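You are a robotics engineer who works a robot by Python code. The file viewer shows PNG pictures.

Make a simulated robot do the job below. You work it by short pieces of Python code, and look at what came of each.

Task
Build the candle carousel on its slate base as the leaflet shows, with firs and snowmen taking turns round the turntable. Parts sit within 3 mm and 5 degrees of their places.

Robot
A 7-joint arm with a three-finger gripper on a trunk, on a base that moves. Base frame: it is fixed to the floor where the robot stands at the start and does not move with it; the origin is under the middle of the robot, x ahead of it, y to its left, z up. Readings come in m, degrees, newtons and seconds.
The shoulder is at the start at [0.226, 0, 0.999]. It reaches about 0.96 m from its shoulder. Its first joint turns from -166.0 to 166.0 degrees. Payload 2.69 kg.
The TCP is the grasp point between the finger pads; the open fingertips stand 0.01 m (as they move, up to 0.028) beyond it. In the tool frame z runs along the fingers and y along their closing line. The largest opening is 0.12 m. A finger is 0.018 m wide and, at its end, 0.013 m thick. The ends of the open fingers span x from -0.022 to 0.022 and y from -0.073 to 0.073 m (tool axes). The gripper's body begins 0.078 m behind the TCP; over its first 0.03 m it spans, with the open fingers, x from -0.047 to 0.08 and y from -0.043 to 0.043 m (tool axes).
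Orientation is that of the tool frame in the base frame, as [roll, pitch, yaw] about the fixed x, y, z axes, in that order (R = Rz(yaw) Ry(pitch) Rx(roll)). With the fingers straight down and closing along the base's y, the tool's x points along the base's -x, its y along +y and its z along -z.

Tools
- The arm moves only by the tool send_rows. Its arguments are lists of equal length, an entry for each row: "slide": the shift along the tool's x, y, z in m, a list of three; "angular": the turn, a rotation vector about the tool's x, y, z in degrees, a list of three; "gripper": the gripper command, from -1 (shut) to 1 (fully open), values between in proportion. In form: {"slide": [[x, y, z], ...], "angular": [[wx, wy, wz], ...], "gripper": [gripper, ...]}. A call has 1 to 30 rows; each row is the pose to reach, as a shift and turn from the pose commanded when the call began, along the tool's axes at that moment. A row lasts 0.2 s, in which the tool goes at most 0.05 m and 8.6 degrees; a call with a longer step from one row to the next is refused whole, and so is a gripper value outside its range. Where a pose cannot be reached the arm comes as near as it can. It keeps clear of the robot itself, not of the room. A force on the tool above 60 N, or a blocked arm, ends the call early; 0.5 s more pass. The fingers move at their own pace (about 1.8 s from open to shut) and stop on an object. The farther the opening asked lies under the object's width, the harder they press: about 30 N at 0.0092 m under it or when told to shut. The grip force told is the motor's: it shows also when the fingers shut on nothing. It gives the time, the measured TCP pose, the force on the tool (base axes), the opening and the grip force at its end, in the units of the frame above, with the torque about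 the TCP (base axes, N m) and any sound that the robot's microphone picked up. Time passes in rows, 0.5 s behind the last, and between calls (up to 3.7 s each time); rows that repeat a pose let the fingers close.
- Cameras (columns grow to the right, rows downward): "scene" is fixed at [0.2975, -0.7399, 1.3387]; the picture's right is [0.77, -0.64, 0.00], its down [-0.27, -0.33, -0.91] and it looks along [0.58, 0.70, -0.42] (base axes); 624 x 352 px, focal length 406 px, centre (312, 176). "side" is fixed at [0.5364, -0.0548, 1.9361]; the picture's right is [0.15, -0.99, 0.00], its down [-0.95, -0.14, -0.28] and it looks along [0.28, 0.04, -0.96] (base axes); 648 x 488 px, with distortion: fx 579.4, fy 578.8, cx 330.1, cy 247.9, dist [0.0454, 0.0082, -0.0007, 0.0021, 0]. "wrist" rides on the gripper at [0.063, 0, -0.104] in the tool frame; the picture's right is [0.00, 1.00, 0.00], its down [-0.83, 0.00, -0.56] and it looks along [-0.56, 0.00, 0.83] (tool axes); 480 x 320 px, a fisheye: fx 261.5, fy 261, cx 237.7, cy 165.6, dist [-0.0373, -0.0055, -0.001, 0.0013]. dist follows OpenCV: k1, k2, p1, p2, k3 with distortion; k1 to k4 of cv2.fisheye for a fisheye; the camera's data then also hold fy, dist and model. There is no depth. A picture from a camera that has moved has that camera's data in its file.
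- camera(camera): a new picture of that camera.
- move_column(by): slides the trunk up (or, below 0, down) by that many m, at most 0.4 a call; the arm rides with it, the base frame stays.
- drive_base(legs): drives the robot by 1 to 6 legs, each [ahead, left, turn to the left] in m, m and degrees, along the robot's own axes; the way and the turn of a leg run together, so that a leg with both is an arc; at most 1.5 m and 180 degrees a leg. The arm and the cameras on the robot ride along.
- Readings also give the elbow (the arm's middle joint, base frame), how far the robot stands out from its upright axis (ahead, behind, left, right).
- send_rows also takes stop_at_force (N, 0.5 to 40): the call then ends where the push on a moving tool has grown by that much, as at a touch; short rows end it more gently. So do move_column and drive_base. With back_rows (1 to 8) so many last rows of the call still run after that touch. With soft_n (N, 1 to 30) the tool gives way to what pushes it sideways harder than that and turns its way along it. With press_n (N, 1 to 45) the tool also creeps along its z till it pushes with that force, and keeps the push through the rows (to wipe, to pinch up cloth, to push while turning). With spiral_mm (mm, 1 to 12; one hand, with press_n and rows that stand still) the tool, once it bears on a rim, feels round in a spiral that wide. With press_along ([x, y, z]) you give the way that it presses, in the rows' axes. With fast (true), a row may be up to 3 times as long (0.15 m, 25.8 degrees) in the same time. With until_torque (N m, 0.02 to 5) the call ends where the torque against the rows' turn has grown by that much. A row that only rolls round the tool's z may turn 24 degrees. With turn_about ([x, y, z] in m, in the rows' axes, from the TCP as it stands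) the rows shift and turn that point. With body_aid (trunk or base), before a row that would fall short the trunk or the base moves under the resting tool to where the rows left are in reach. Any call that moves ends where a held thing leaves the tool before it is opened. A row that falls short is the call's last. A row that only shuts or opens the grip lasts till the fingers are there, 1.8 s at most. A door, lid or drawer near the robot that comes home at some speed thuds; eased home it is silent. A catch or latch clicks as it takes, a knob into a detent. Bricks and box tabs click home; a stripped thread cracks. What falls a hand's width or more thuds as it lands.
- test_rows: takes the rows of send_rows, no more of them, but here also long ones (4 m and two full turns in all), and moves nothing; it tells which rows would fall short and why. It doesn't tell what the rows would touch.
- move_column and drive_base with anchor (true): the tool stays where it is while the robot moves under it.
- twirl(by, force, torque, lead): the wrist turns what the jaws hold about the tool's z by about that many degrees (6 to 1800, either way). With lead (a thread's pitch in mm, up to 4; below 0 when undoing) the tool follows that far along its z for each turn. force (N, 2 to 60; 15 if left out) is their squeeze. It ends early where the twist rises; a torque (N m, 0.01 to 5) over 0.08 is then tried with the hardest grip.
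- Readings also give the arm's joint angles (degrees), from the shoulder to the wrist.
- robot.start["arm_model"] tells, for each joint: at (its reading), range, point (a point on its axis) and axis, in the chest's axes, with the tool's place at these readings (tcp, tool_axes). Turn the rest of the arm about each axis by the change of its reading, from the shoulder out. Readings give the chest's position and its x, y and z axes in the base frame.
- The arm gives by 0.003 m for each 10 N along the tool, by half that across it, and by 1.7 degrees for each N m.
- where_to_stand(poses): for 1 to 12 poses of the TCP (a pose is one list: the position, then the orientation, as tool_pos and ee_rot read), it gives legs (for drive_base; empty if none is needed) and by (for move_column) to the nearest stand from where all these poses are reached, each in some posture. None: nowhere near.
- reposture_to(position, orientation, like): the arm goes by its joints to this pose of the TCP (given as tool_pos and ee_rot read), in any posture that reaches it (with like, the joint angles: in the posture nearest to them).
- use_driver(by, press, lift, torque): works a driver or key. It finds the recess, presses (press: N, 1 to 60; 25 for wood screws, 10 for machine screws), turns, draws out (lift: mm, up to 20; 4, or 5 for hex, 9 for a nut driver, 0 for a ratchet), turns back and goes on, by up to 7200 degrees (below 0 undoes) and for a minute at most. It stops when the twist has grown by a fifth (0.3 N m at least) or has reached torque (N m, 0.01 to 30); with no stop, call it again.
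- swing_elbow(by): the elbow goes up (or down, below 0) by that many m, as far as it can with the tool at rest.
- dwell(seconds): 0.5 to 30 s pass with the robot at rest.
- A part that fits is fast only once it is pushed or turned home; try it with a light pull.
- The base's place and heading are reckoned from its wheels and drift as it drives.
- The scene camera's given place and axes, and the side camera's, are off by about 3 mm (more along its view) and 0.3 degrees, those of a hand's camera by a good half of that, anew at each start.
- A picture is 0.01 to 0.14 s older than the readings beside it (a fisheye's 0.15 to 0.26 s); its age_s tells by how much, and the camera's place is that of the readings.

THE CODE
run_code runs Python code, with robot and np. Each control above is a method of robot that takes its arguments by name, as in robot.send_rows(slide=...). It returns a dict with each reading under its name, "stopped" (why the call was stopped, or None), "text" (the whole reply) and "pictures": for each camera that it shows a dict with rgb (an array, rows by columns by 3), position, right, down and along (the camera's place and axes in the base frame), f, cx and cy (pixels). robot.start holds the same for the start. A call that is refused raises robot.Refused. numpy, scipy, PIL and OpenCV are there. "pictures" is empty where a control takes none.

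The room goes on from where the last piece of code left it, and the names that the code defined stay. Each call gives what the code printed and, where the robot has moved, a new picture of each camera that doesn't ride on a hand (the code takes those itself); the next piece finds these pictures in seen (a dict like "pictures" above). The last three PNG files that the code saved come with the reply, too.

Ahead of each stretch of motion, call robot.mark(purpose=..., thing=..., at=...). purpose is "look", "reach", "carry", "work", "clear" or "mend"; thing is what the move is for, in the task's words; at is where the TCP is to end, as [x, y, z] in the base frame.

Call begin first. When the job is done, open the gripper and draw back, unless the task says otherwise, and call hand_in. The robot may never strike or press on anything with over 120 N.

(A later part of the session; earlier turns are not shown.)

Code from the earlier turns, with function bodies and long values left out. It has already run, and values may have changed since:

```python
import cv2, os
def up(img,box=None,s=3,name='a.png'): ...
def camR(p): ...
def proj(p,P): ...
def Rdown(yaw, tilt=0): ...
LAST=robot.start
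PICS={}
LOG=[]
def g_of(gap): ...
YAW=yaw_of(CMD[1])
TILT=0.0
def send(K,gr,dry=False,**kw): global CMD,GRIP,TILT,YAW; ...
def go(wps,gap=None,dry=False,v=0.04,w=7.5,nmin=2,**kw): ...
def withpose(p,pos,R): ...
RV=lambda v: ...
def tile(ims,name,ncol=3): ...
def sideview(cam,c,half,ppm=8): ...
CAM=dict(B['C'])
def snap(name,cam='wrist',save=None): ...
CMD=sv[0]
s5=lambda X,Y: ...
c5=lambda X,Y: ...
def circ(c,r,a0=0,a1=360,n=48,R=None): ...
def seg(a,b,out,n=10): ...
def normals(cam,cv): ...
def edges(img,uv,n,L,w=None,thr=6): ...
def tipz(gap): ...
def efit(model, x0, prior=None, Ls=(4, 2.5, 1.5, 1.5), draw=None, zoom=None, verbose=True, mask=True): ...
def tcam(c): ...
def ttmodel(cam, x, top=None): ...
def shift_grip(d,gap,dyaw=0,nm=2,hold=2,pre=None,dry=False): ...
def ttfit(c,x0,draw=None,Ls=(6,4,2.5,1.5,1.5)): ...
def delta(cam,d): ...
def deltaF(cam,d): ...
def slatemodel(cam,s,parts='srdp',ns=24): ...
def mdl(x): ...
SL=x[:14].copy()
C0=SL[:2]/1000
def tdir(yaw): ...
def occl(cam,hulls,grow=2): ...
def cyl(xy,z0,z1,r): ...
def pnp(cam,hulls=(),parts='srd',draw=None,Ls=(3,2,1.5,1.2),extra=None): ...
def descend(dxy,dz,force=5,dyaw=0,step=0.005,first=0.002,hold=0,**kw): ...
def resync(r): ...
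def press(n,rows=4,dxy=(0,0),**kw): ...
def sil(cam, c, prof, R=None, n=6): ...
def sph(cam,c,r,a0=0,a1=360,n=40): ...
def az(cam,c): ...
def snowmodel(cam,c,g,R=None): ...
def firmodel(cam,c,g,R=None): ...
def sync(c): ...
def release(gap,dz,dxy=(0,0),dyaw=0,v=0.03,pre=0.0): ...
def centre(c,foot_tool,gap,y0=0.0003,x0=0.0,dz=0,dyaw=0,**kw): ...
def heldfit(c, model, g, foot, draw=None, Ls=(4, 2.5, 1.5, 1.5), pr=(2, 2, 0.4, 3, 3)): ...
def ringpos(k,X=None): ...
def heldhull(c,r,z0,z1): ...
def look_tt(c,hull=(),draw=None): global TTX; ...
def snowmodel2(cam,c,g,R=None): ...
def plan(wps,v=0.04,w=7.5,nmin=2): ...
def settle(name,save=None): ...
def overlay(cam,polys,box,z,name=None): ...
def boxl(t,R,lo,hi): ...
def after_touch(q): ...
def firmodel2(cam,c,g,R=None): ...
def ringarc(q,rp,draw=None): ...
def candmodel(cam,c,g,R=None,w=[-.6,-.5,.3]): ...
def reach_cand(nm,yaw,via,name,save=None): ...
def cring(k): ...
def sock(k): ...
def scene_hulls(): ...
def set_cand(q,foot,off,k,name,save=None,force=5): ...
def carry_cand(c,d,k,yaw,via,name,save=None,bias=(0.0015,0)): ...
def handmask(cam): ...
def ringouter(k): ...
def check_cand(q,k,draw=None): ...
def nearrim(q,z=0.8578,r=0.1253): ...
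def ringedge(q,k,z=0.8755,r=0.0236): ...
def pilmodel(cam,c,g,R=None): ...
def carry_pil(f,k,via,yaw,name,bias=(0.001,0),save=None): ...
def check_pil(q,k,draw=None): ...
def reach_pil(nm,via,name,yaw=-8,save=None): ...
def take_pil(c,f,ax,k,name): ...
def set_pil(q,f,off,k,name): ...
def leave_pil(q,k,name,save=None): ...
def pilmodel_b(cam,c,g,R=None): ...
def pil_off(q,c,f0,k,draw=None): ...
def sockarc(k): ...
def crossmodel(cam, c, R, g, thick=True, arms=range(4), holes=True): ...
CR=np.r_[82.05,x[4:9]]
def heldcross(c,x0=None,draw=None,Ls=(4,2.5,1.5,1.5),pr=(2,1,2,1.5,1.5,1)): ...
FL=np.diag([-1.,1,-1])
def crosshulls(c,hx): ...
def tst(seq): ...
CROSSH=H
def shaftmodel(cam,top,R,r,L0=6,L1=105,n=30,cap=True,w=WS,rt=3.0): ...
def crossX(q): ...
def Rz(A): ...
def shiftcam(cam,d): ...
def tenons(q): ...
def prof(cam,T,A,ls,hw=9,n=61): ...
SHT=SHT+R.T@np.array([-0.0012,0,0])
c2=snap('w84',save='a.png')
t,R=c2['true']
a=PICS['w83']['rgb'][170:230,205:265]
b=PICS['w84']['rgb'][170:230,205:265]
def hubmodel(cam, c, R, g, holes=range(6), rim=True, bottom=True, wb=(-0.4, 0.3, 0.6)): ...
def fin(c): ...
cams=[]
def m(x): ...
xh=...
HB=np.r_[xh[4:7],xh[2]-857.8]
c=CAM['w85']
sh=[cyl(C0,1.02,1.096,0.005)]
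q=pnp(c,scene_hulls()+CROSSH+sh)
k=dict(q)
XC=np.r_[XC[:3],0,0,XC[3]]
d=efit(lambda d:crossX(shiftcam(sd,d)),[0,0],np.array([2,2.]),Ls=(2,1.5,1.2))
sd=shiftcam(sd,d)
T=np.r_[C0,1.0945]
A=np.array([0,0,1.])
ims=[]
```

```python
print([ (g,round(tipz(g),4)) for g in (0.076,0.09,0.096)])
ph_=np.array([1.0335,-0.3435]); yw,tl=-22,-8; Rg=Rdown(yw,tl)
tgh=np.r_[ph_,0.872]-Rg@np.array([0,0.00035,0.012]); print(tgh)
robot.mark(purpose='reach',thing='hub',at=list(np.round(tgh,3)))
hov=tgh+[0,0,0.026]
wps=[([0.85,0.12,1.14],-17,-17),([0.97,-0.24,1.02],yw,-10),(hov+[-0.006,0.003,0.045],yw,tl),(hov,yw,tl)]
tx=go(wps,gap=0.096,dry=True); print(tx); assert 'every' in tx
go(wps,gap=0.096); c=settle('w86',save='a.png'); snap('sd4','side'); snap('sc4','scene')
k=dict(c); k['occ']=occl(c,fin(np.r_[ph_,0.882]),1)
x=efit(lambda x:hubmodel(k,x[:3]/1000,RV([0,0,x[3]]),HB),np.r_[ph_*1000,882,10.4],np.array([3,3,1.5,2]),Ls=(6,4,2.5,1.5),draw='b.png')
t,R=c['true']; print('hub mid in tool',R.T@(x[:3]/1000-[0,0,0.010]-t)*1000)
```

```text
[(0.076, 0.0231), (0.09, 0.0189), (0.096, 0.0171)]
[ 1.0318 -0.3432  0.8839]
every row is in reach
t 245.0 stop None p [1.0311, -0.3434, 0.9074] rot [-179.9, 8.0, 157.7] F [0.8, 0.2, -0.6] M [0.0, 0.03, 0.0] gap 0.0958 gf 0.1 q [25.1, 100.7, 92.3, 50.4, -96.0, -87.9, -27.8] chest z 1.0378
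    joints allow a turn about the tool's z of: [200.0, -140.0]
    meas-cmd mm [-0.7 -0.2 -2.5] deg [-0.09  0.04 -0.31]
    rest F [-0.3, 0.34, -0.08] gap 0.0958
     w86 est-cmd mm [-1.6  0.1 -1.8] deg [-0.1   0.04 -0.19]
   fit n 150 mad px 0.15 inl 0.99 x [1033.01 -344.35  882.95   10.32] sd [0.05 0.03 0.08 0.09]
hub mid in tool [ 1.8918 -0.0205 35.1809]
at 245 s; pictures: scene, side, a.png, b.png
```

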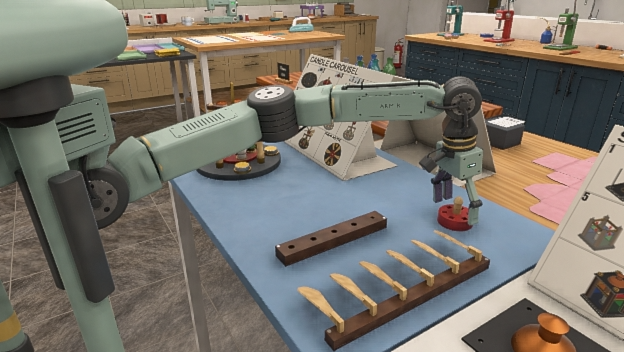

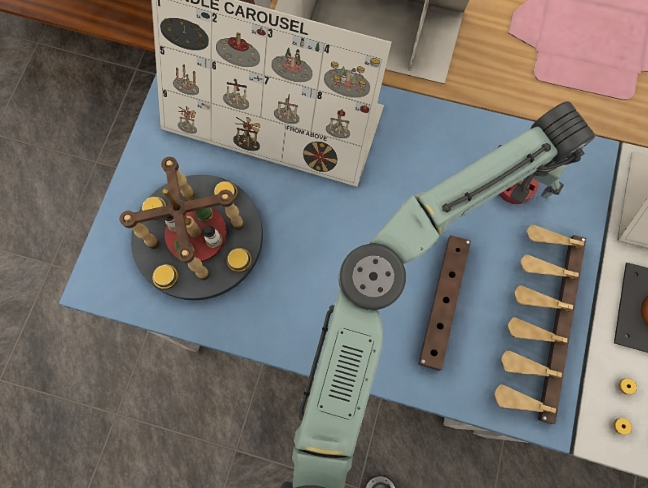

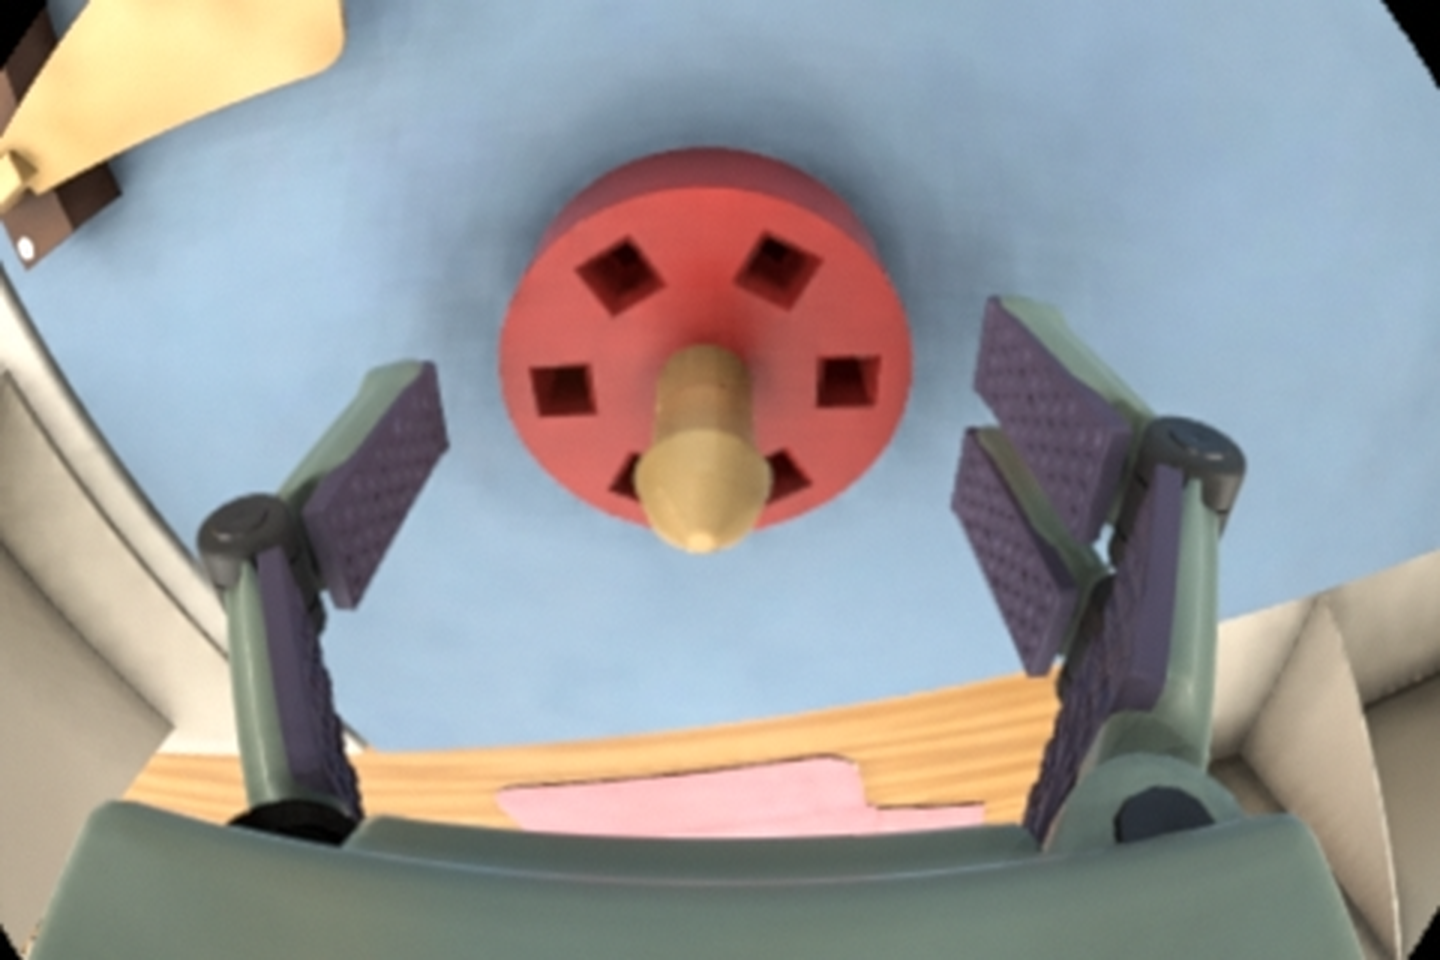

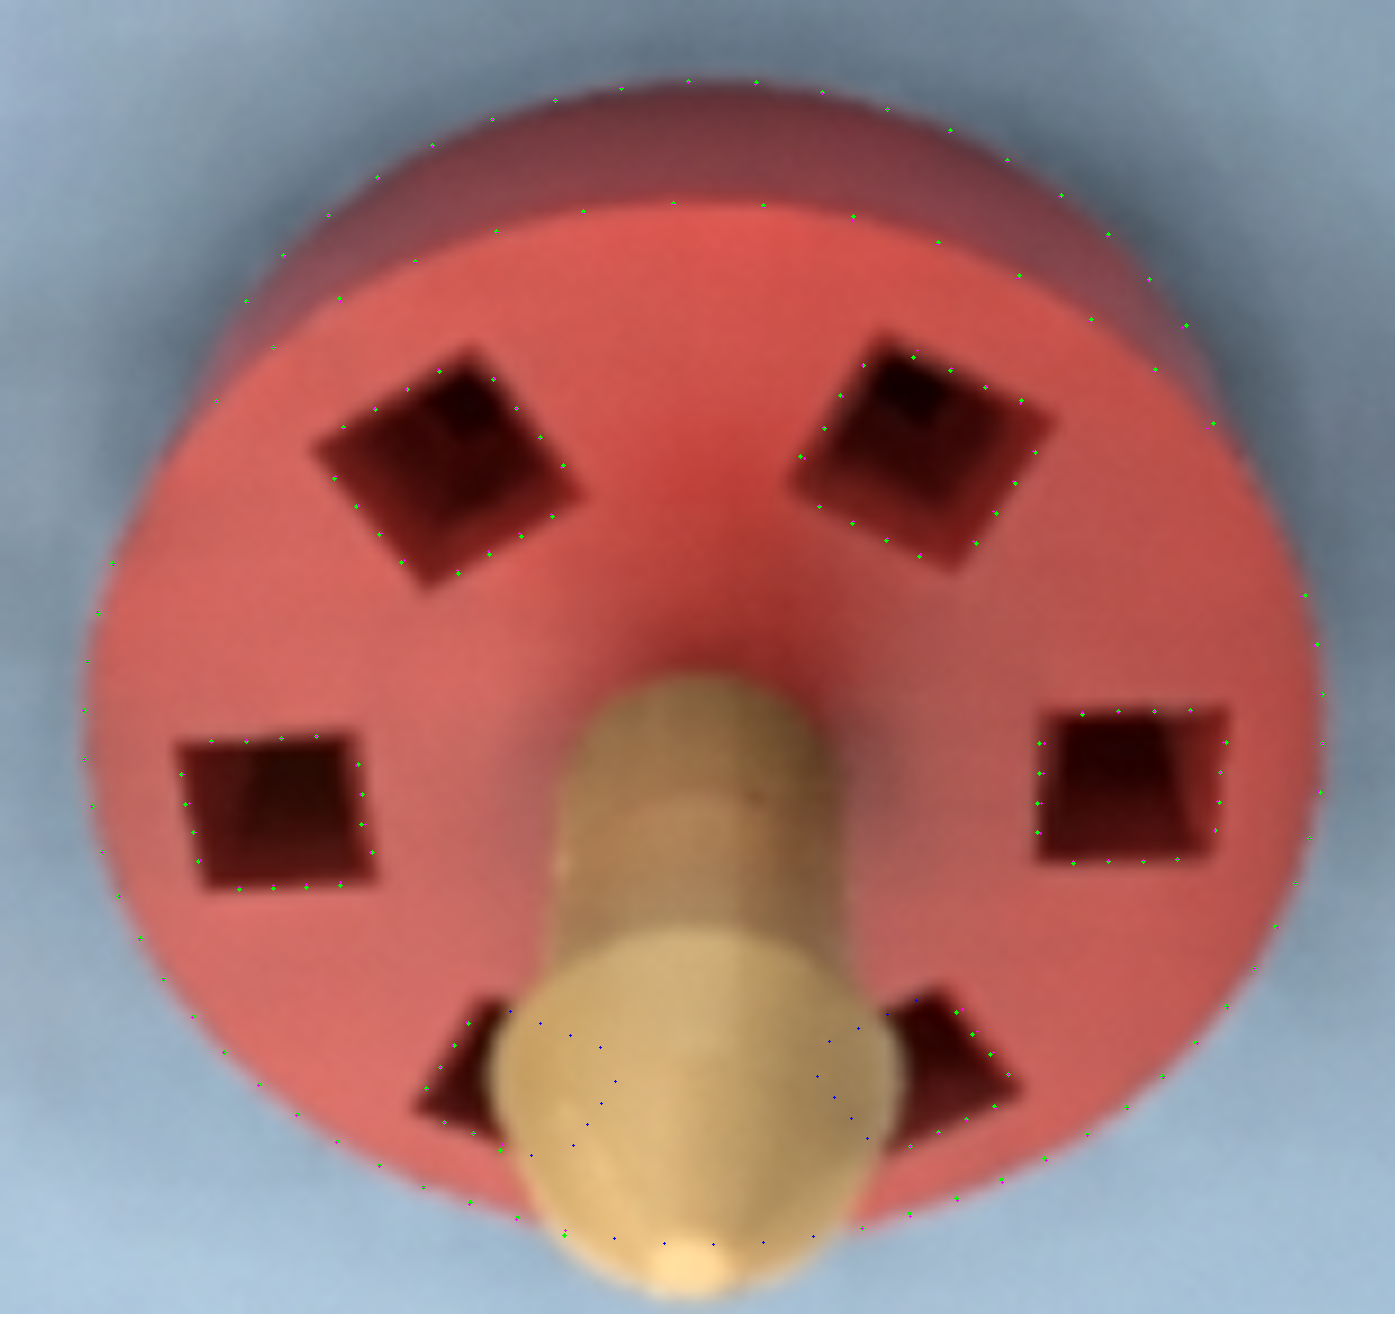

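```python
sync(c); d=R@np.array([0.0019-0.0004,-0.00037,0.0197])
K=plan([(CMD[0]+d,YAW,TILT)],v=0.012); K=np.vstack([K,K[-1],K[-1]])
send(K,[g_of(0.090)]*(len(K)-2)+[g_of(0.064)]*2)
c=snap('w87',save='a.png')
def heldhub(c,x0,draw=None,Ls=(4,2.5,1.5,1.5),pr=(2,1,2,2,2,2),bottom=True):
    tc=tcam(c); q=withpose(tc,FL@tc['position'],FL@camR(tc))
    Rh=lambda x:RV([x[3],x[4],0])@RV([0,0,x[5]])
    q['occ']=occl(q,[x0[:3]/1000+fin(np.zeros(3))[0]@Rh(x0).T],2)
    return efit(lambda x:hubmodel(q,x[:3]/1000,Rh(x),HB,bottom=bottom),x0,np.array(pr),Ls=Ls,draw=draw)
t,R=c['true']; print('expected',FL@R.T@(x[:3]/1000-t)*1000)
hh=heldhub(c,np.r_[FL@R.T@(x[:3]/1000-t)*1000,0,8,32.5],'b.png')
print(LAST.keys())
for p,Rr,r in LOG[-22:]: print(np.round(p,3),np.round(r['elbow'],3) if 'elbow' in r else None)
```

```text
t 247.5 stop None p [1.0317, -0.3439, 0.8887] rot [-179.9, 8.0, 157.7] F [0.3, 0.3, -0.2] M [0.03, 0.01, -0.02] gap 0.0753 gf 29.9 q [24.8, 99.1, 92.5, 51.2, -94.9, -86.7, -28.2] chest z 1.0379
    mean force: [0.14, -0.22, -0.14] | joints allow a turn about the tool's z of: [200.0, -140.0]
    meas-cmd mm [0.5 0.1 0.4] deg [-0.09  0.04 -0.31]
     w87 est-cmd mm [0.8 0.5 0.4] deg [-0.1   0.04 -0.25]
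expected [ 0.395  -0.4734 -5.8757]
   fit n 125 mad px 0.16 inl 0.98 x [ 1.22  0.09 -6.41 -0.04  8.2  32.48] sd [0.05 0.04 0.1  0.12 0.11 0.09]
dict_keys(['stopped', 'text', 'clock', 'tool_pos', 'ee_rot', 'contact_force', 'mean force', 'moment', 'finger_gap', 'grip_force', 'joint angles', 'elbow', "joints allow a turn about the tool's z of", 'trunk travel left (down, up)', 'robot x, y, heading', 'stands out', 'chest position', 'chest axes', 'pictures'])
[ 0.78  -0.227  1.003] [0.684 0.116 1.171]
[0.759 0.226 1.031] [0.421 0.296 1.156]
[0.76  0.226 1.008] [0.422 0.299 1.145]
[0.761 0.226 1.074] [0.433 0.287 1.175]
[ 0.829 -0.233  1.003] [0.688 0.094 1.184]
[ 0.829 -0.233  1.002] [0.688 0.093 1.188]
[0.867 0.179 1.031] [0.533 0.265 1.15 ]
[0.868 0.181 1.007] [0.536 0.27  1.14 ]
[0.868 0.181 1.073] [0.542 0.252 1.169]
[ 0.782 -0.065  0.906] [0.587 0.242 1.142]
[ 0.781 -0.063  0.89 ] [0.589 0.241 1.136]
[0.797 0.241 1.059] [0.465 0.286 1.163]
[0.797 0.241 1.036] [0.457 0.291 1.152]
[0.796 0.241 1.082] [0.467 0.282 1.174]
[ 0.875 -0.24   1.003] [0.695 0.12  1.146]
[ 0.875 -0.24   1.004] [0.692 0.119 1.146]
[0.832 0.258 1.173] [0.474 0.282 1.17 ]
[0.834 0.258 1.064] [0.441 0.303 1.116]
[0.834 0.258 1.07 ] [0.438 0.302 1.118]
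[0.825 0.258 1.15 ] [0.452 0.287 1.164]
[ 1.032 -0.343  0.91 ] [ 0.742 -0.077  1.103]
[ 1.031 -0.344  0.888] [ 0.746 -0.076  1.09 ]
at 248 s; pictures: scene, side, a.png, b.png
```

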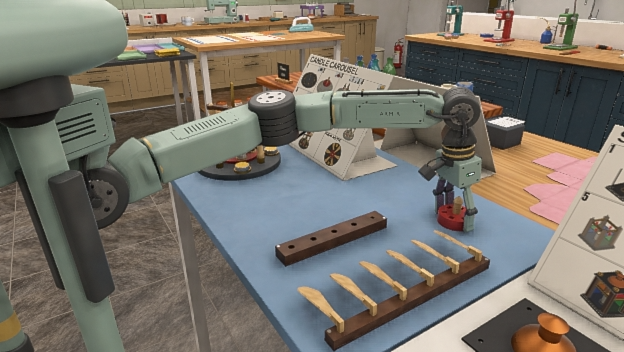

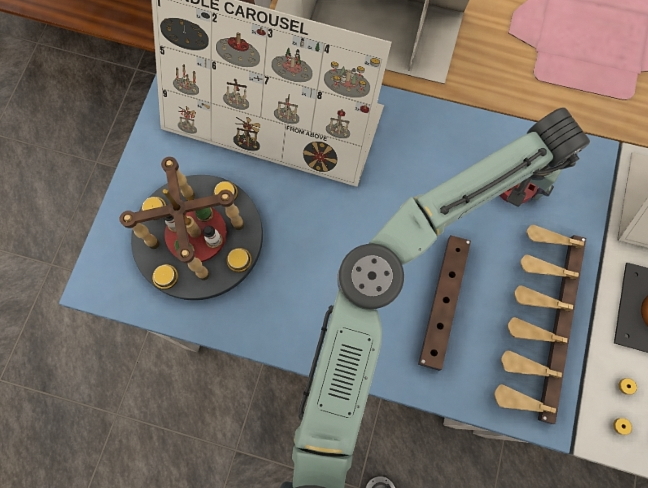

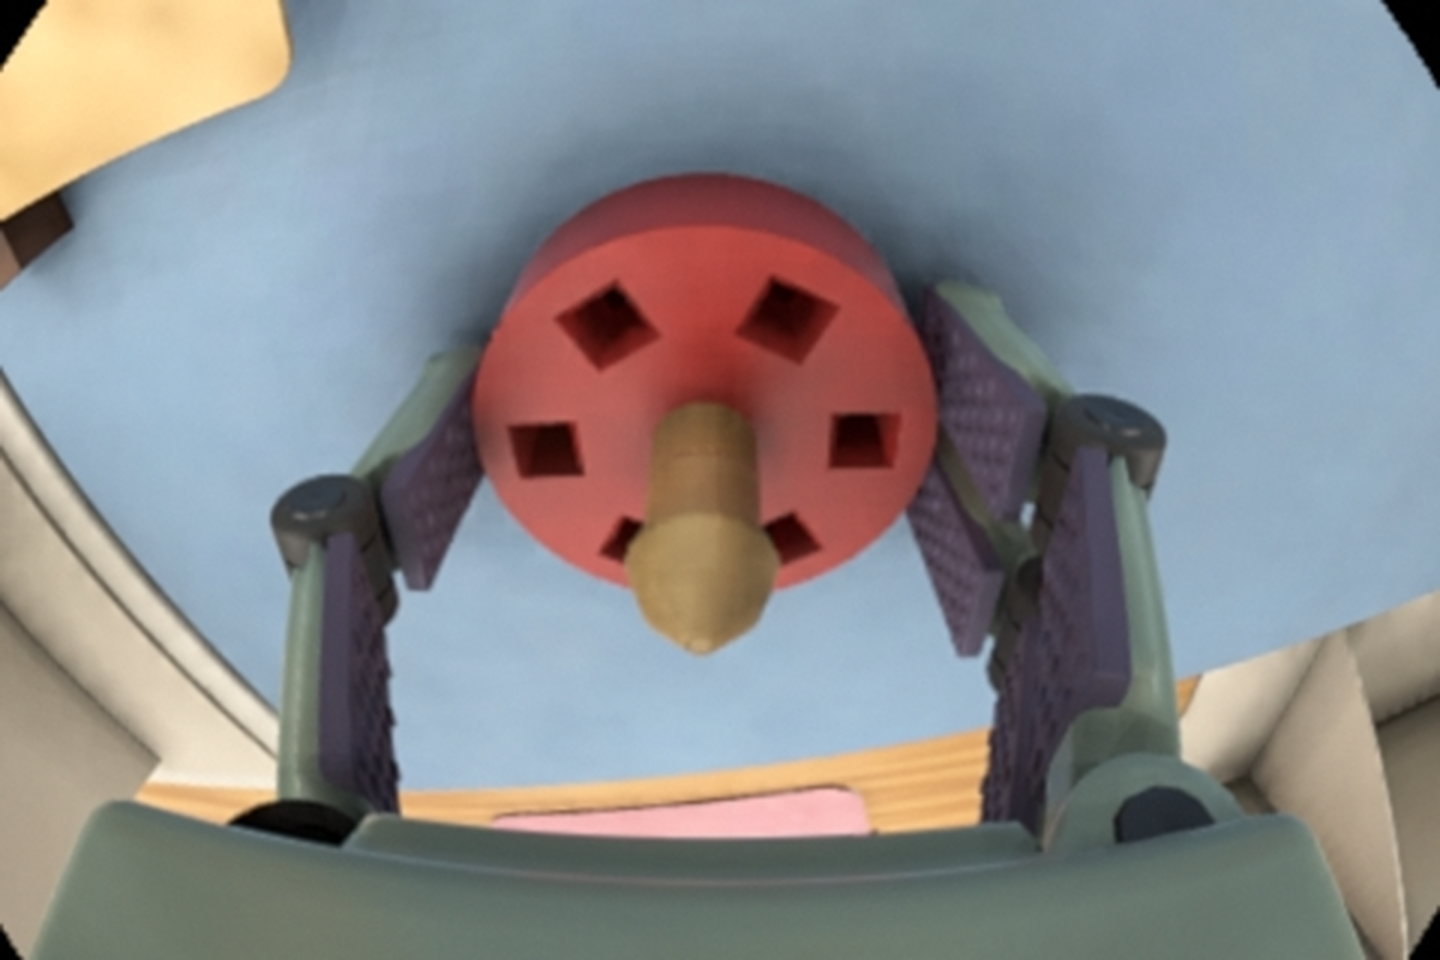

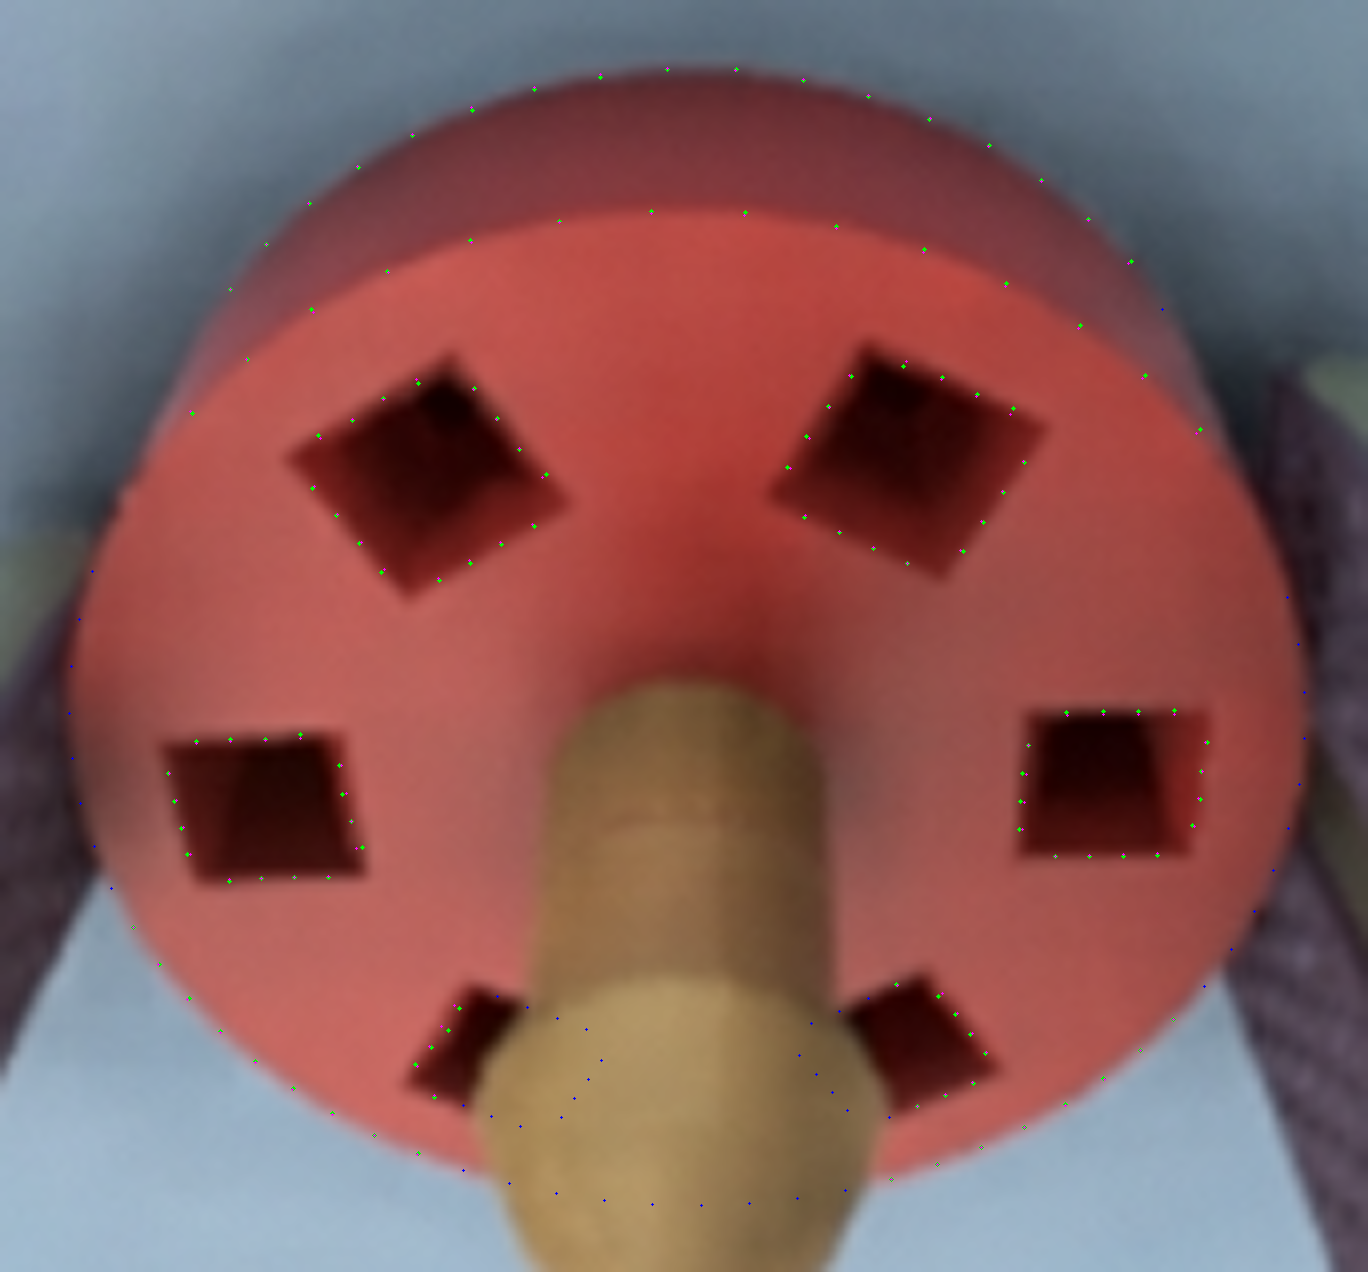

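```python
sd=CAM['sd4']; d=efit(lambda d:crossX(shiftcam(sd,d)),[0,0],np.array([2,2.]),Ls=(2,1.5,1.2)); sd=shiftcam(sd,d)
ST=np.r_[C0+[0.0001,0.0011],1.0945]
u=proj(sd,ST)[0].astype(int); overlay(sd,[circ(ST,0.004)[0],circ(np.r_[XC[:2]/1000,1.024],0.004)[0]],(u[0]-15,u[1]-15,u[0]+30,u[1]+30),20,'c.png')
Rh=lambda x:RV([x[3],x[4],0])@RV([0,0,x[5]])
bot=FL@(hh[:3]/1000-Rh(hh)[:,2]*0.024)
yw=37-hh[5]; Rg=Rdown(yw,-8); tg=ST+[-0.0005,0,0.005]-Rg@bot
robot.mark(purpose='carry',thing='hub',at=[round(tg[0],3),round(tg[1],3),round(tg[2]-0.022,3)])
sync(c); p0=CMD[0].copy()
wps=[(p0+[-0.003,0.002,0.04],YAW,-8),([0.97,-0.22,1.03],-15,-8),([0.87,0.10,1.145],0,-8),(tg+[0,-0.02,0.018],yw,-8),(tg,yw,-8)]
tx=go(wps,dry=True); print(tx,tg); assert 'every' in tx
go(wps); c=settle('w88',save='a.png'); snap('sd5','side'); snap('sc5','scene')
up(PICS['sc5']['rgb'],(180,20,300,190),8,'b.png')
```

```text
fit n 114 mad px 0.11 inl 0.98 x [0.29 0.34] sd [0.05 0.04]
every row is in reach [0.8337 0.2574 1.1297]
t 252.2 stop None p [0.8339, 0.2582, 1.1281] rot [180.0, 7.7, -175.7] F [-0.6, -0.5, -0.8] M [0.01, 0.01, 0.02] gap 0.0753 gf 30.1 q [-52.6, 111.5, 64.5, 77.5, -106.0, -110.4, -12.2] chest z 1.0374
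    joints allow a turn about the tool's z of: [180.0, -160.0]
    meas-cmd mm [ 0.2  0.8 -1.6] deg [-0.02  0.3  -0.22]
    rest F [-0.17, -0.21, -0.47] gap 0.0753
     w88 est-cmd mm [ 0.6  0.4 -1.1] deg [-0.    0.15 -0.2 ]
at 253 s; pictures: scene, side, c.png, a.png, b.png
```

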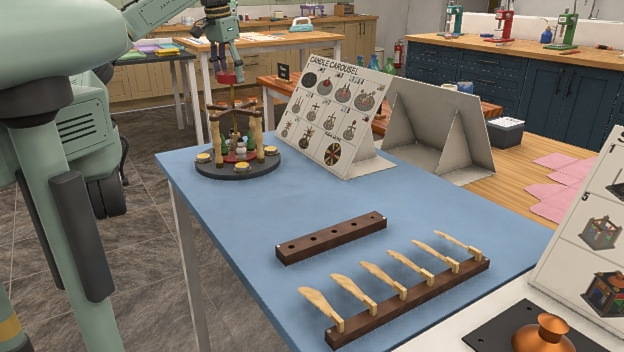

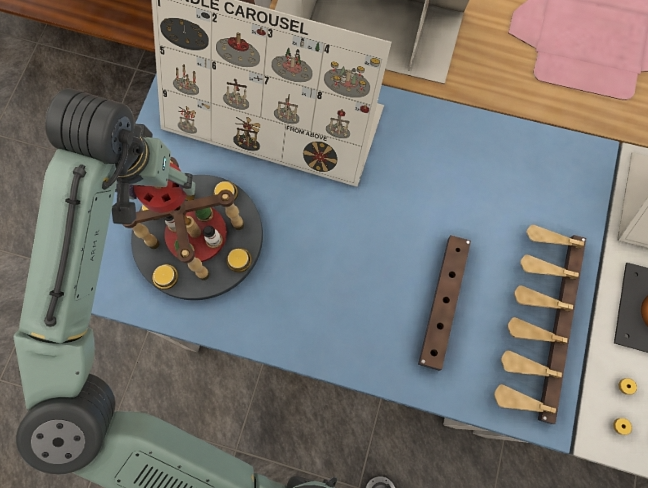

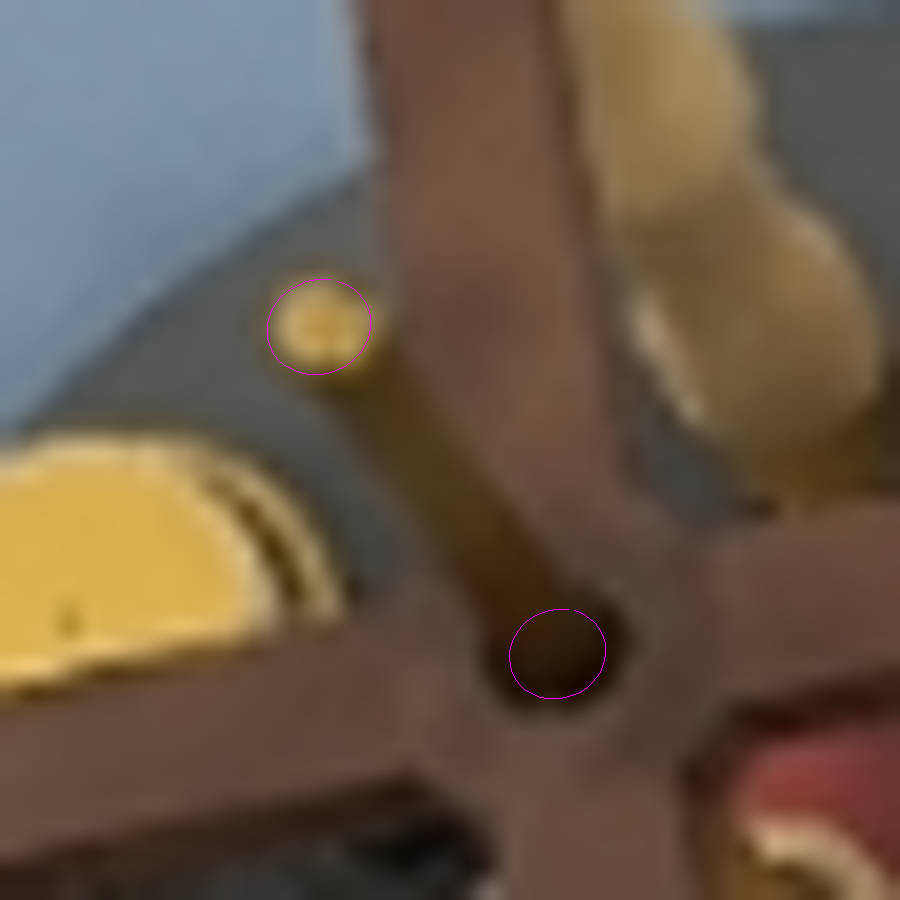

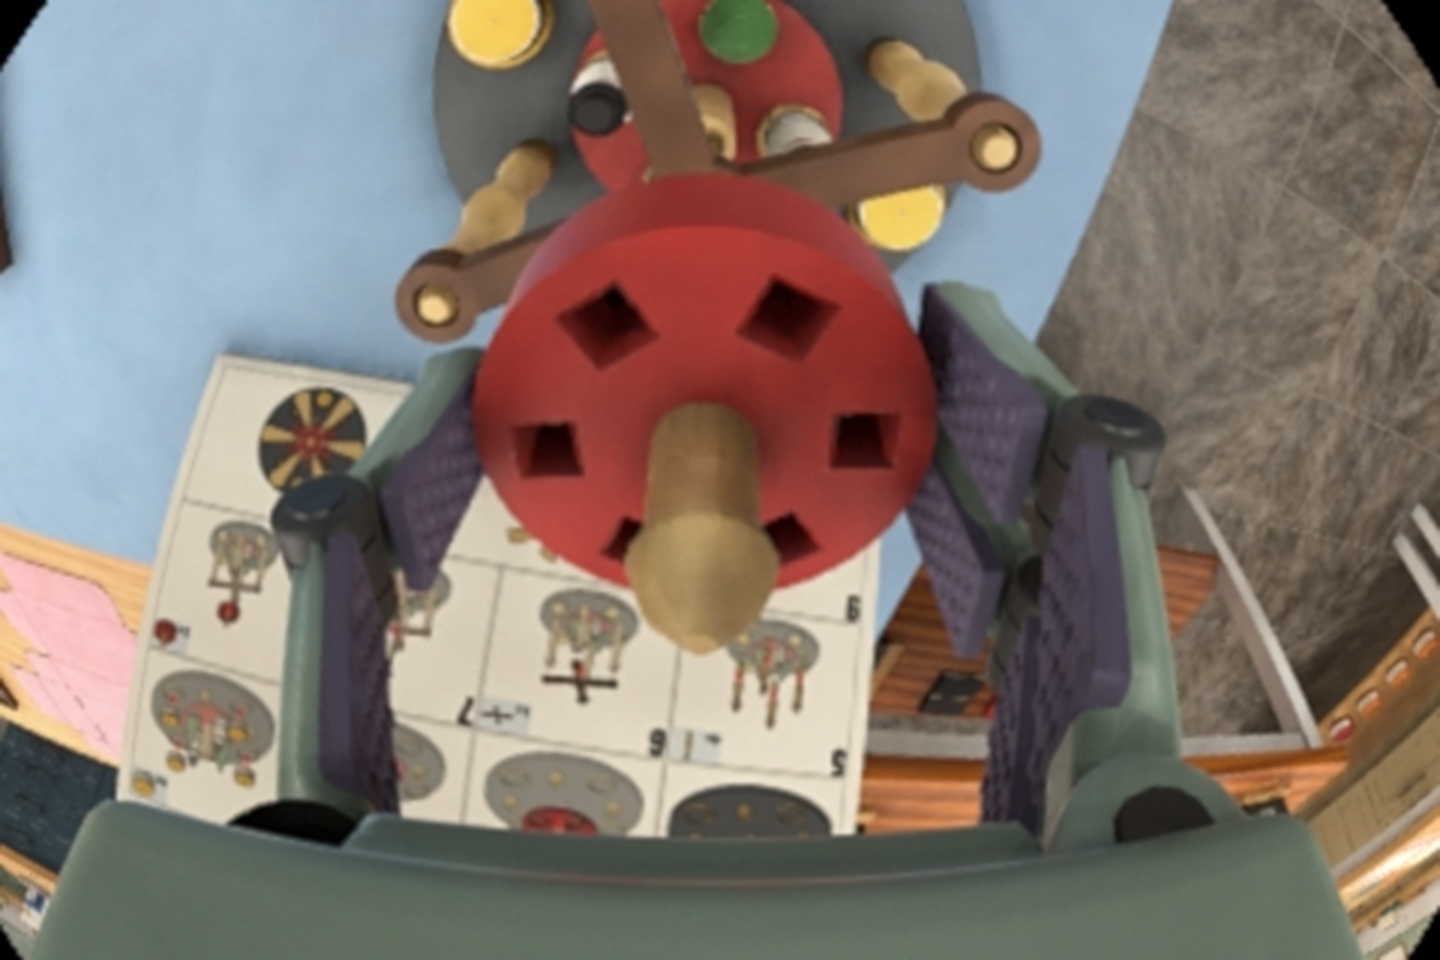

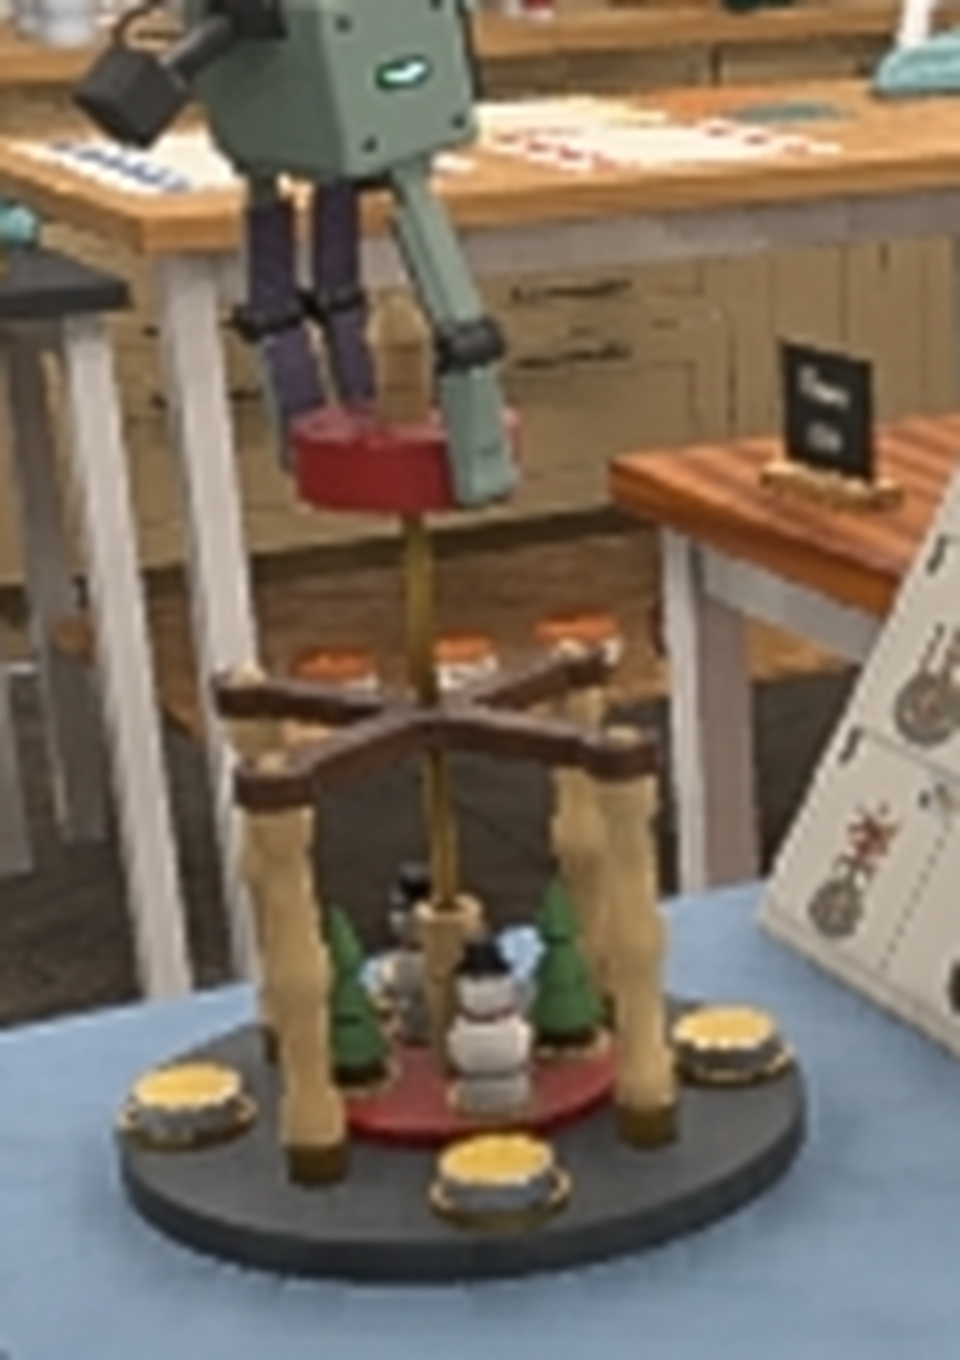

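```python
def hubhull(c,hh):
    t,R=c['true']; Rw=R@FL@Rh(hh); cc=t+R@FL@hh[:3]/1000
    return [np.vstack([circ(cc-Rw[:,2]*z,0.0385,R=Rw,n=24)[0] for z in(0,.024)])],cc,Rw
def pnp2(c,hulls,draw=None):
    a=dict(c); a['occ']=occl(c,scene_hulls()+CROSSH+hulls); b=dict(c); b['occ']=occl(c,hulls) if hulls else None
    d=efit(lambda d:slatemodel(delta(a,d),SL,'srd')+crossX(delta(b,d)),np.zeros(6),np.array([1.0]*3+[.08]*3),Ls=(3,2,1.5,1.2),draw=draw)
    q=delta(c,d); print('   true-cmd mm',np.round((q['true'][0]-c['cmd'][0])*1000,2)); return q
hh=heldhub(c,hh,Ls=(2,1.5,1.5))
H,cc,Rw=hubhull(c,hh); q=pnp2(c,H,'a.png'); CAM['w88']=q
H,cc,Rw=hubhull(q,hh); off=cc-Rw[:,2]*0.024-ST; print('off',off*1000,'lean',np.degrees(Rw[:2,2]),'phase',np.degrees(np.arctan2(Rw[1,0],Rw[0,0])))
```

```text
fit n 111 mad px 0.12 inl 0.86 x [ 1.4   0.13 -6.66 -0.05  8.23 32.54] sd [0.06 0.04 0.11 0.13 0.12 0.1 ]
   fit n 80 mad px 0.15 inl 0.97 x [ 0.86  1.28  0.1   0.04  0.05 -0.07] sd [0.15 0.13 0.14 0.04 0.07 0.04]
   true-cmd mm [ 1.46  1.64 -1.  ]
off [1.0446 1.6888 3.7637] lean [0.4259 0.0324] phase 36.79094208252307
at 253 s; pictures: a.png
```

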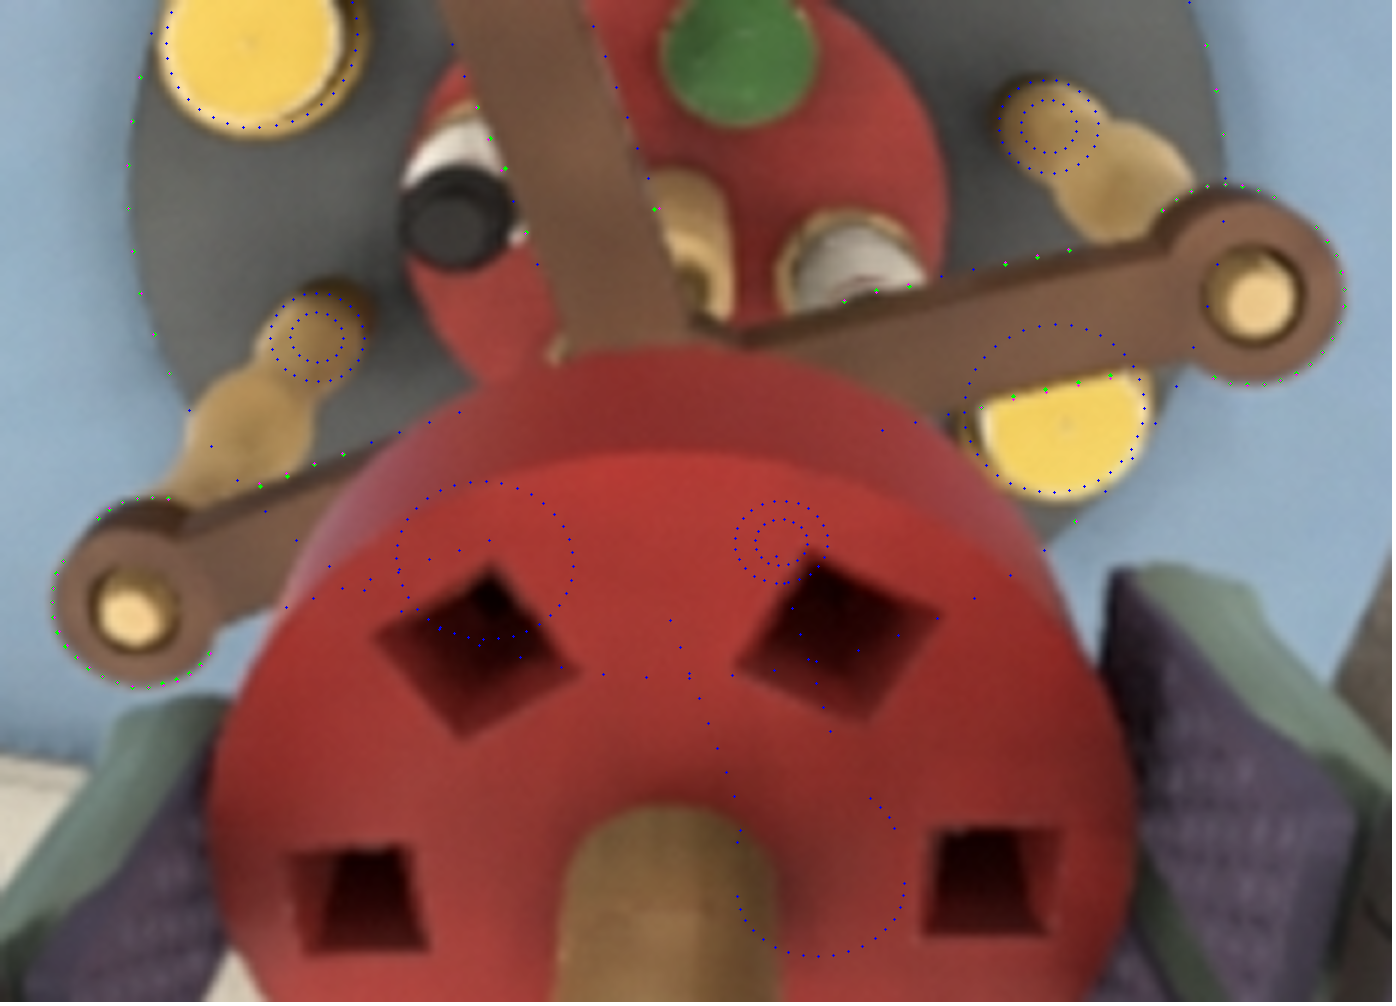

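```python
sync(q); r=descend([-0.0006,-0.0015],0.040,force=6,step=0.003,first=0.0005)
c=snap('w89',save='a.png'); hh=heldhub(c,hh,Ls=(2,1.5,1.5))
H,cc,Rw=hubhull(c,hh); q=pnp2(c,H); CAM['w89']=q
H,cc,Rw=hubhull(q,hh); off=cc-Rw[:,2]*0.024-ST; print('off',off*1000,'top',cc,'lean',np.degrees(Rw[:2,2]),'phase',np.degrees(np.arctan2(Rw[1,0],Rw[0,0])))
snap('sc6','scene'); up(PICS['sc6']['rgb'],(180,20,300,190),8,'b.png')
```

```text
t 256.1 stop None p [0.8341, 0.2573, 1.0905] rot [180.0, 7.9, -175.7] F [0.3, -0.8, 0.4] M [0.02, -0.04, 0.03] gap 0.0753 gf 29.6 q [-54.7, 108.1, 66.0, 83.4, -104.7, -107.2, -14.3] chest z 1.0377
    joints allow a turn about the tool's z of: [180.0, -160.0]
    meas-cmd mm [-0.5 -0.2  1.8] deg [-0.01  0.1  -0.22]
     w89 est-cmd mm [-0.4  0.6  1.3] deg [-0.01  0.09 -0.16]
   fit n 103 mad px 0.18 inl 0.87 x [ 1.45  0.13 -6.74 -0.02  8.15 32.53] sd [0.09 0.04 0.14 0.13 0.15 0.1 ]
   fit n 68 mad px 0.14 inl 0.87 x [ 0.79 -0.89  0.14  0.03  0.04 -0.09] sd [0.11 0.12 0.11 0.05 0.07 0.04]
   true-cmd mm [ 0.37 -0.27  1.41]
off [  0.9458  -0.0642 -34.8835] top [0.8373 0.2576 1.0836] lean [0.2755 0.0069] phase 36.792201237200025
at 256 s; pictures: scene, side, a.png, b.png
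```

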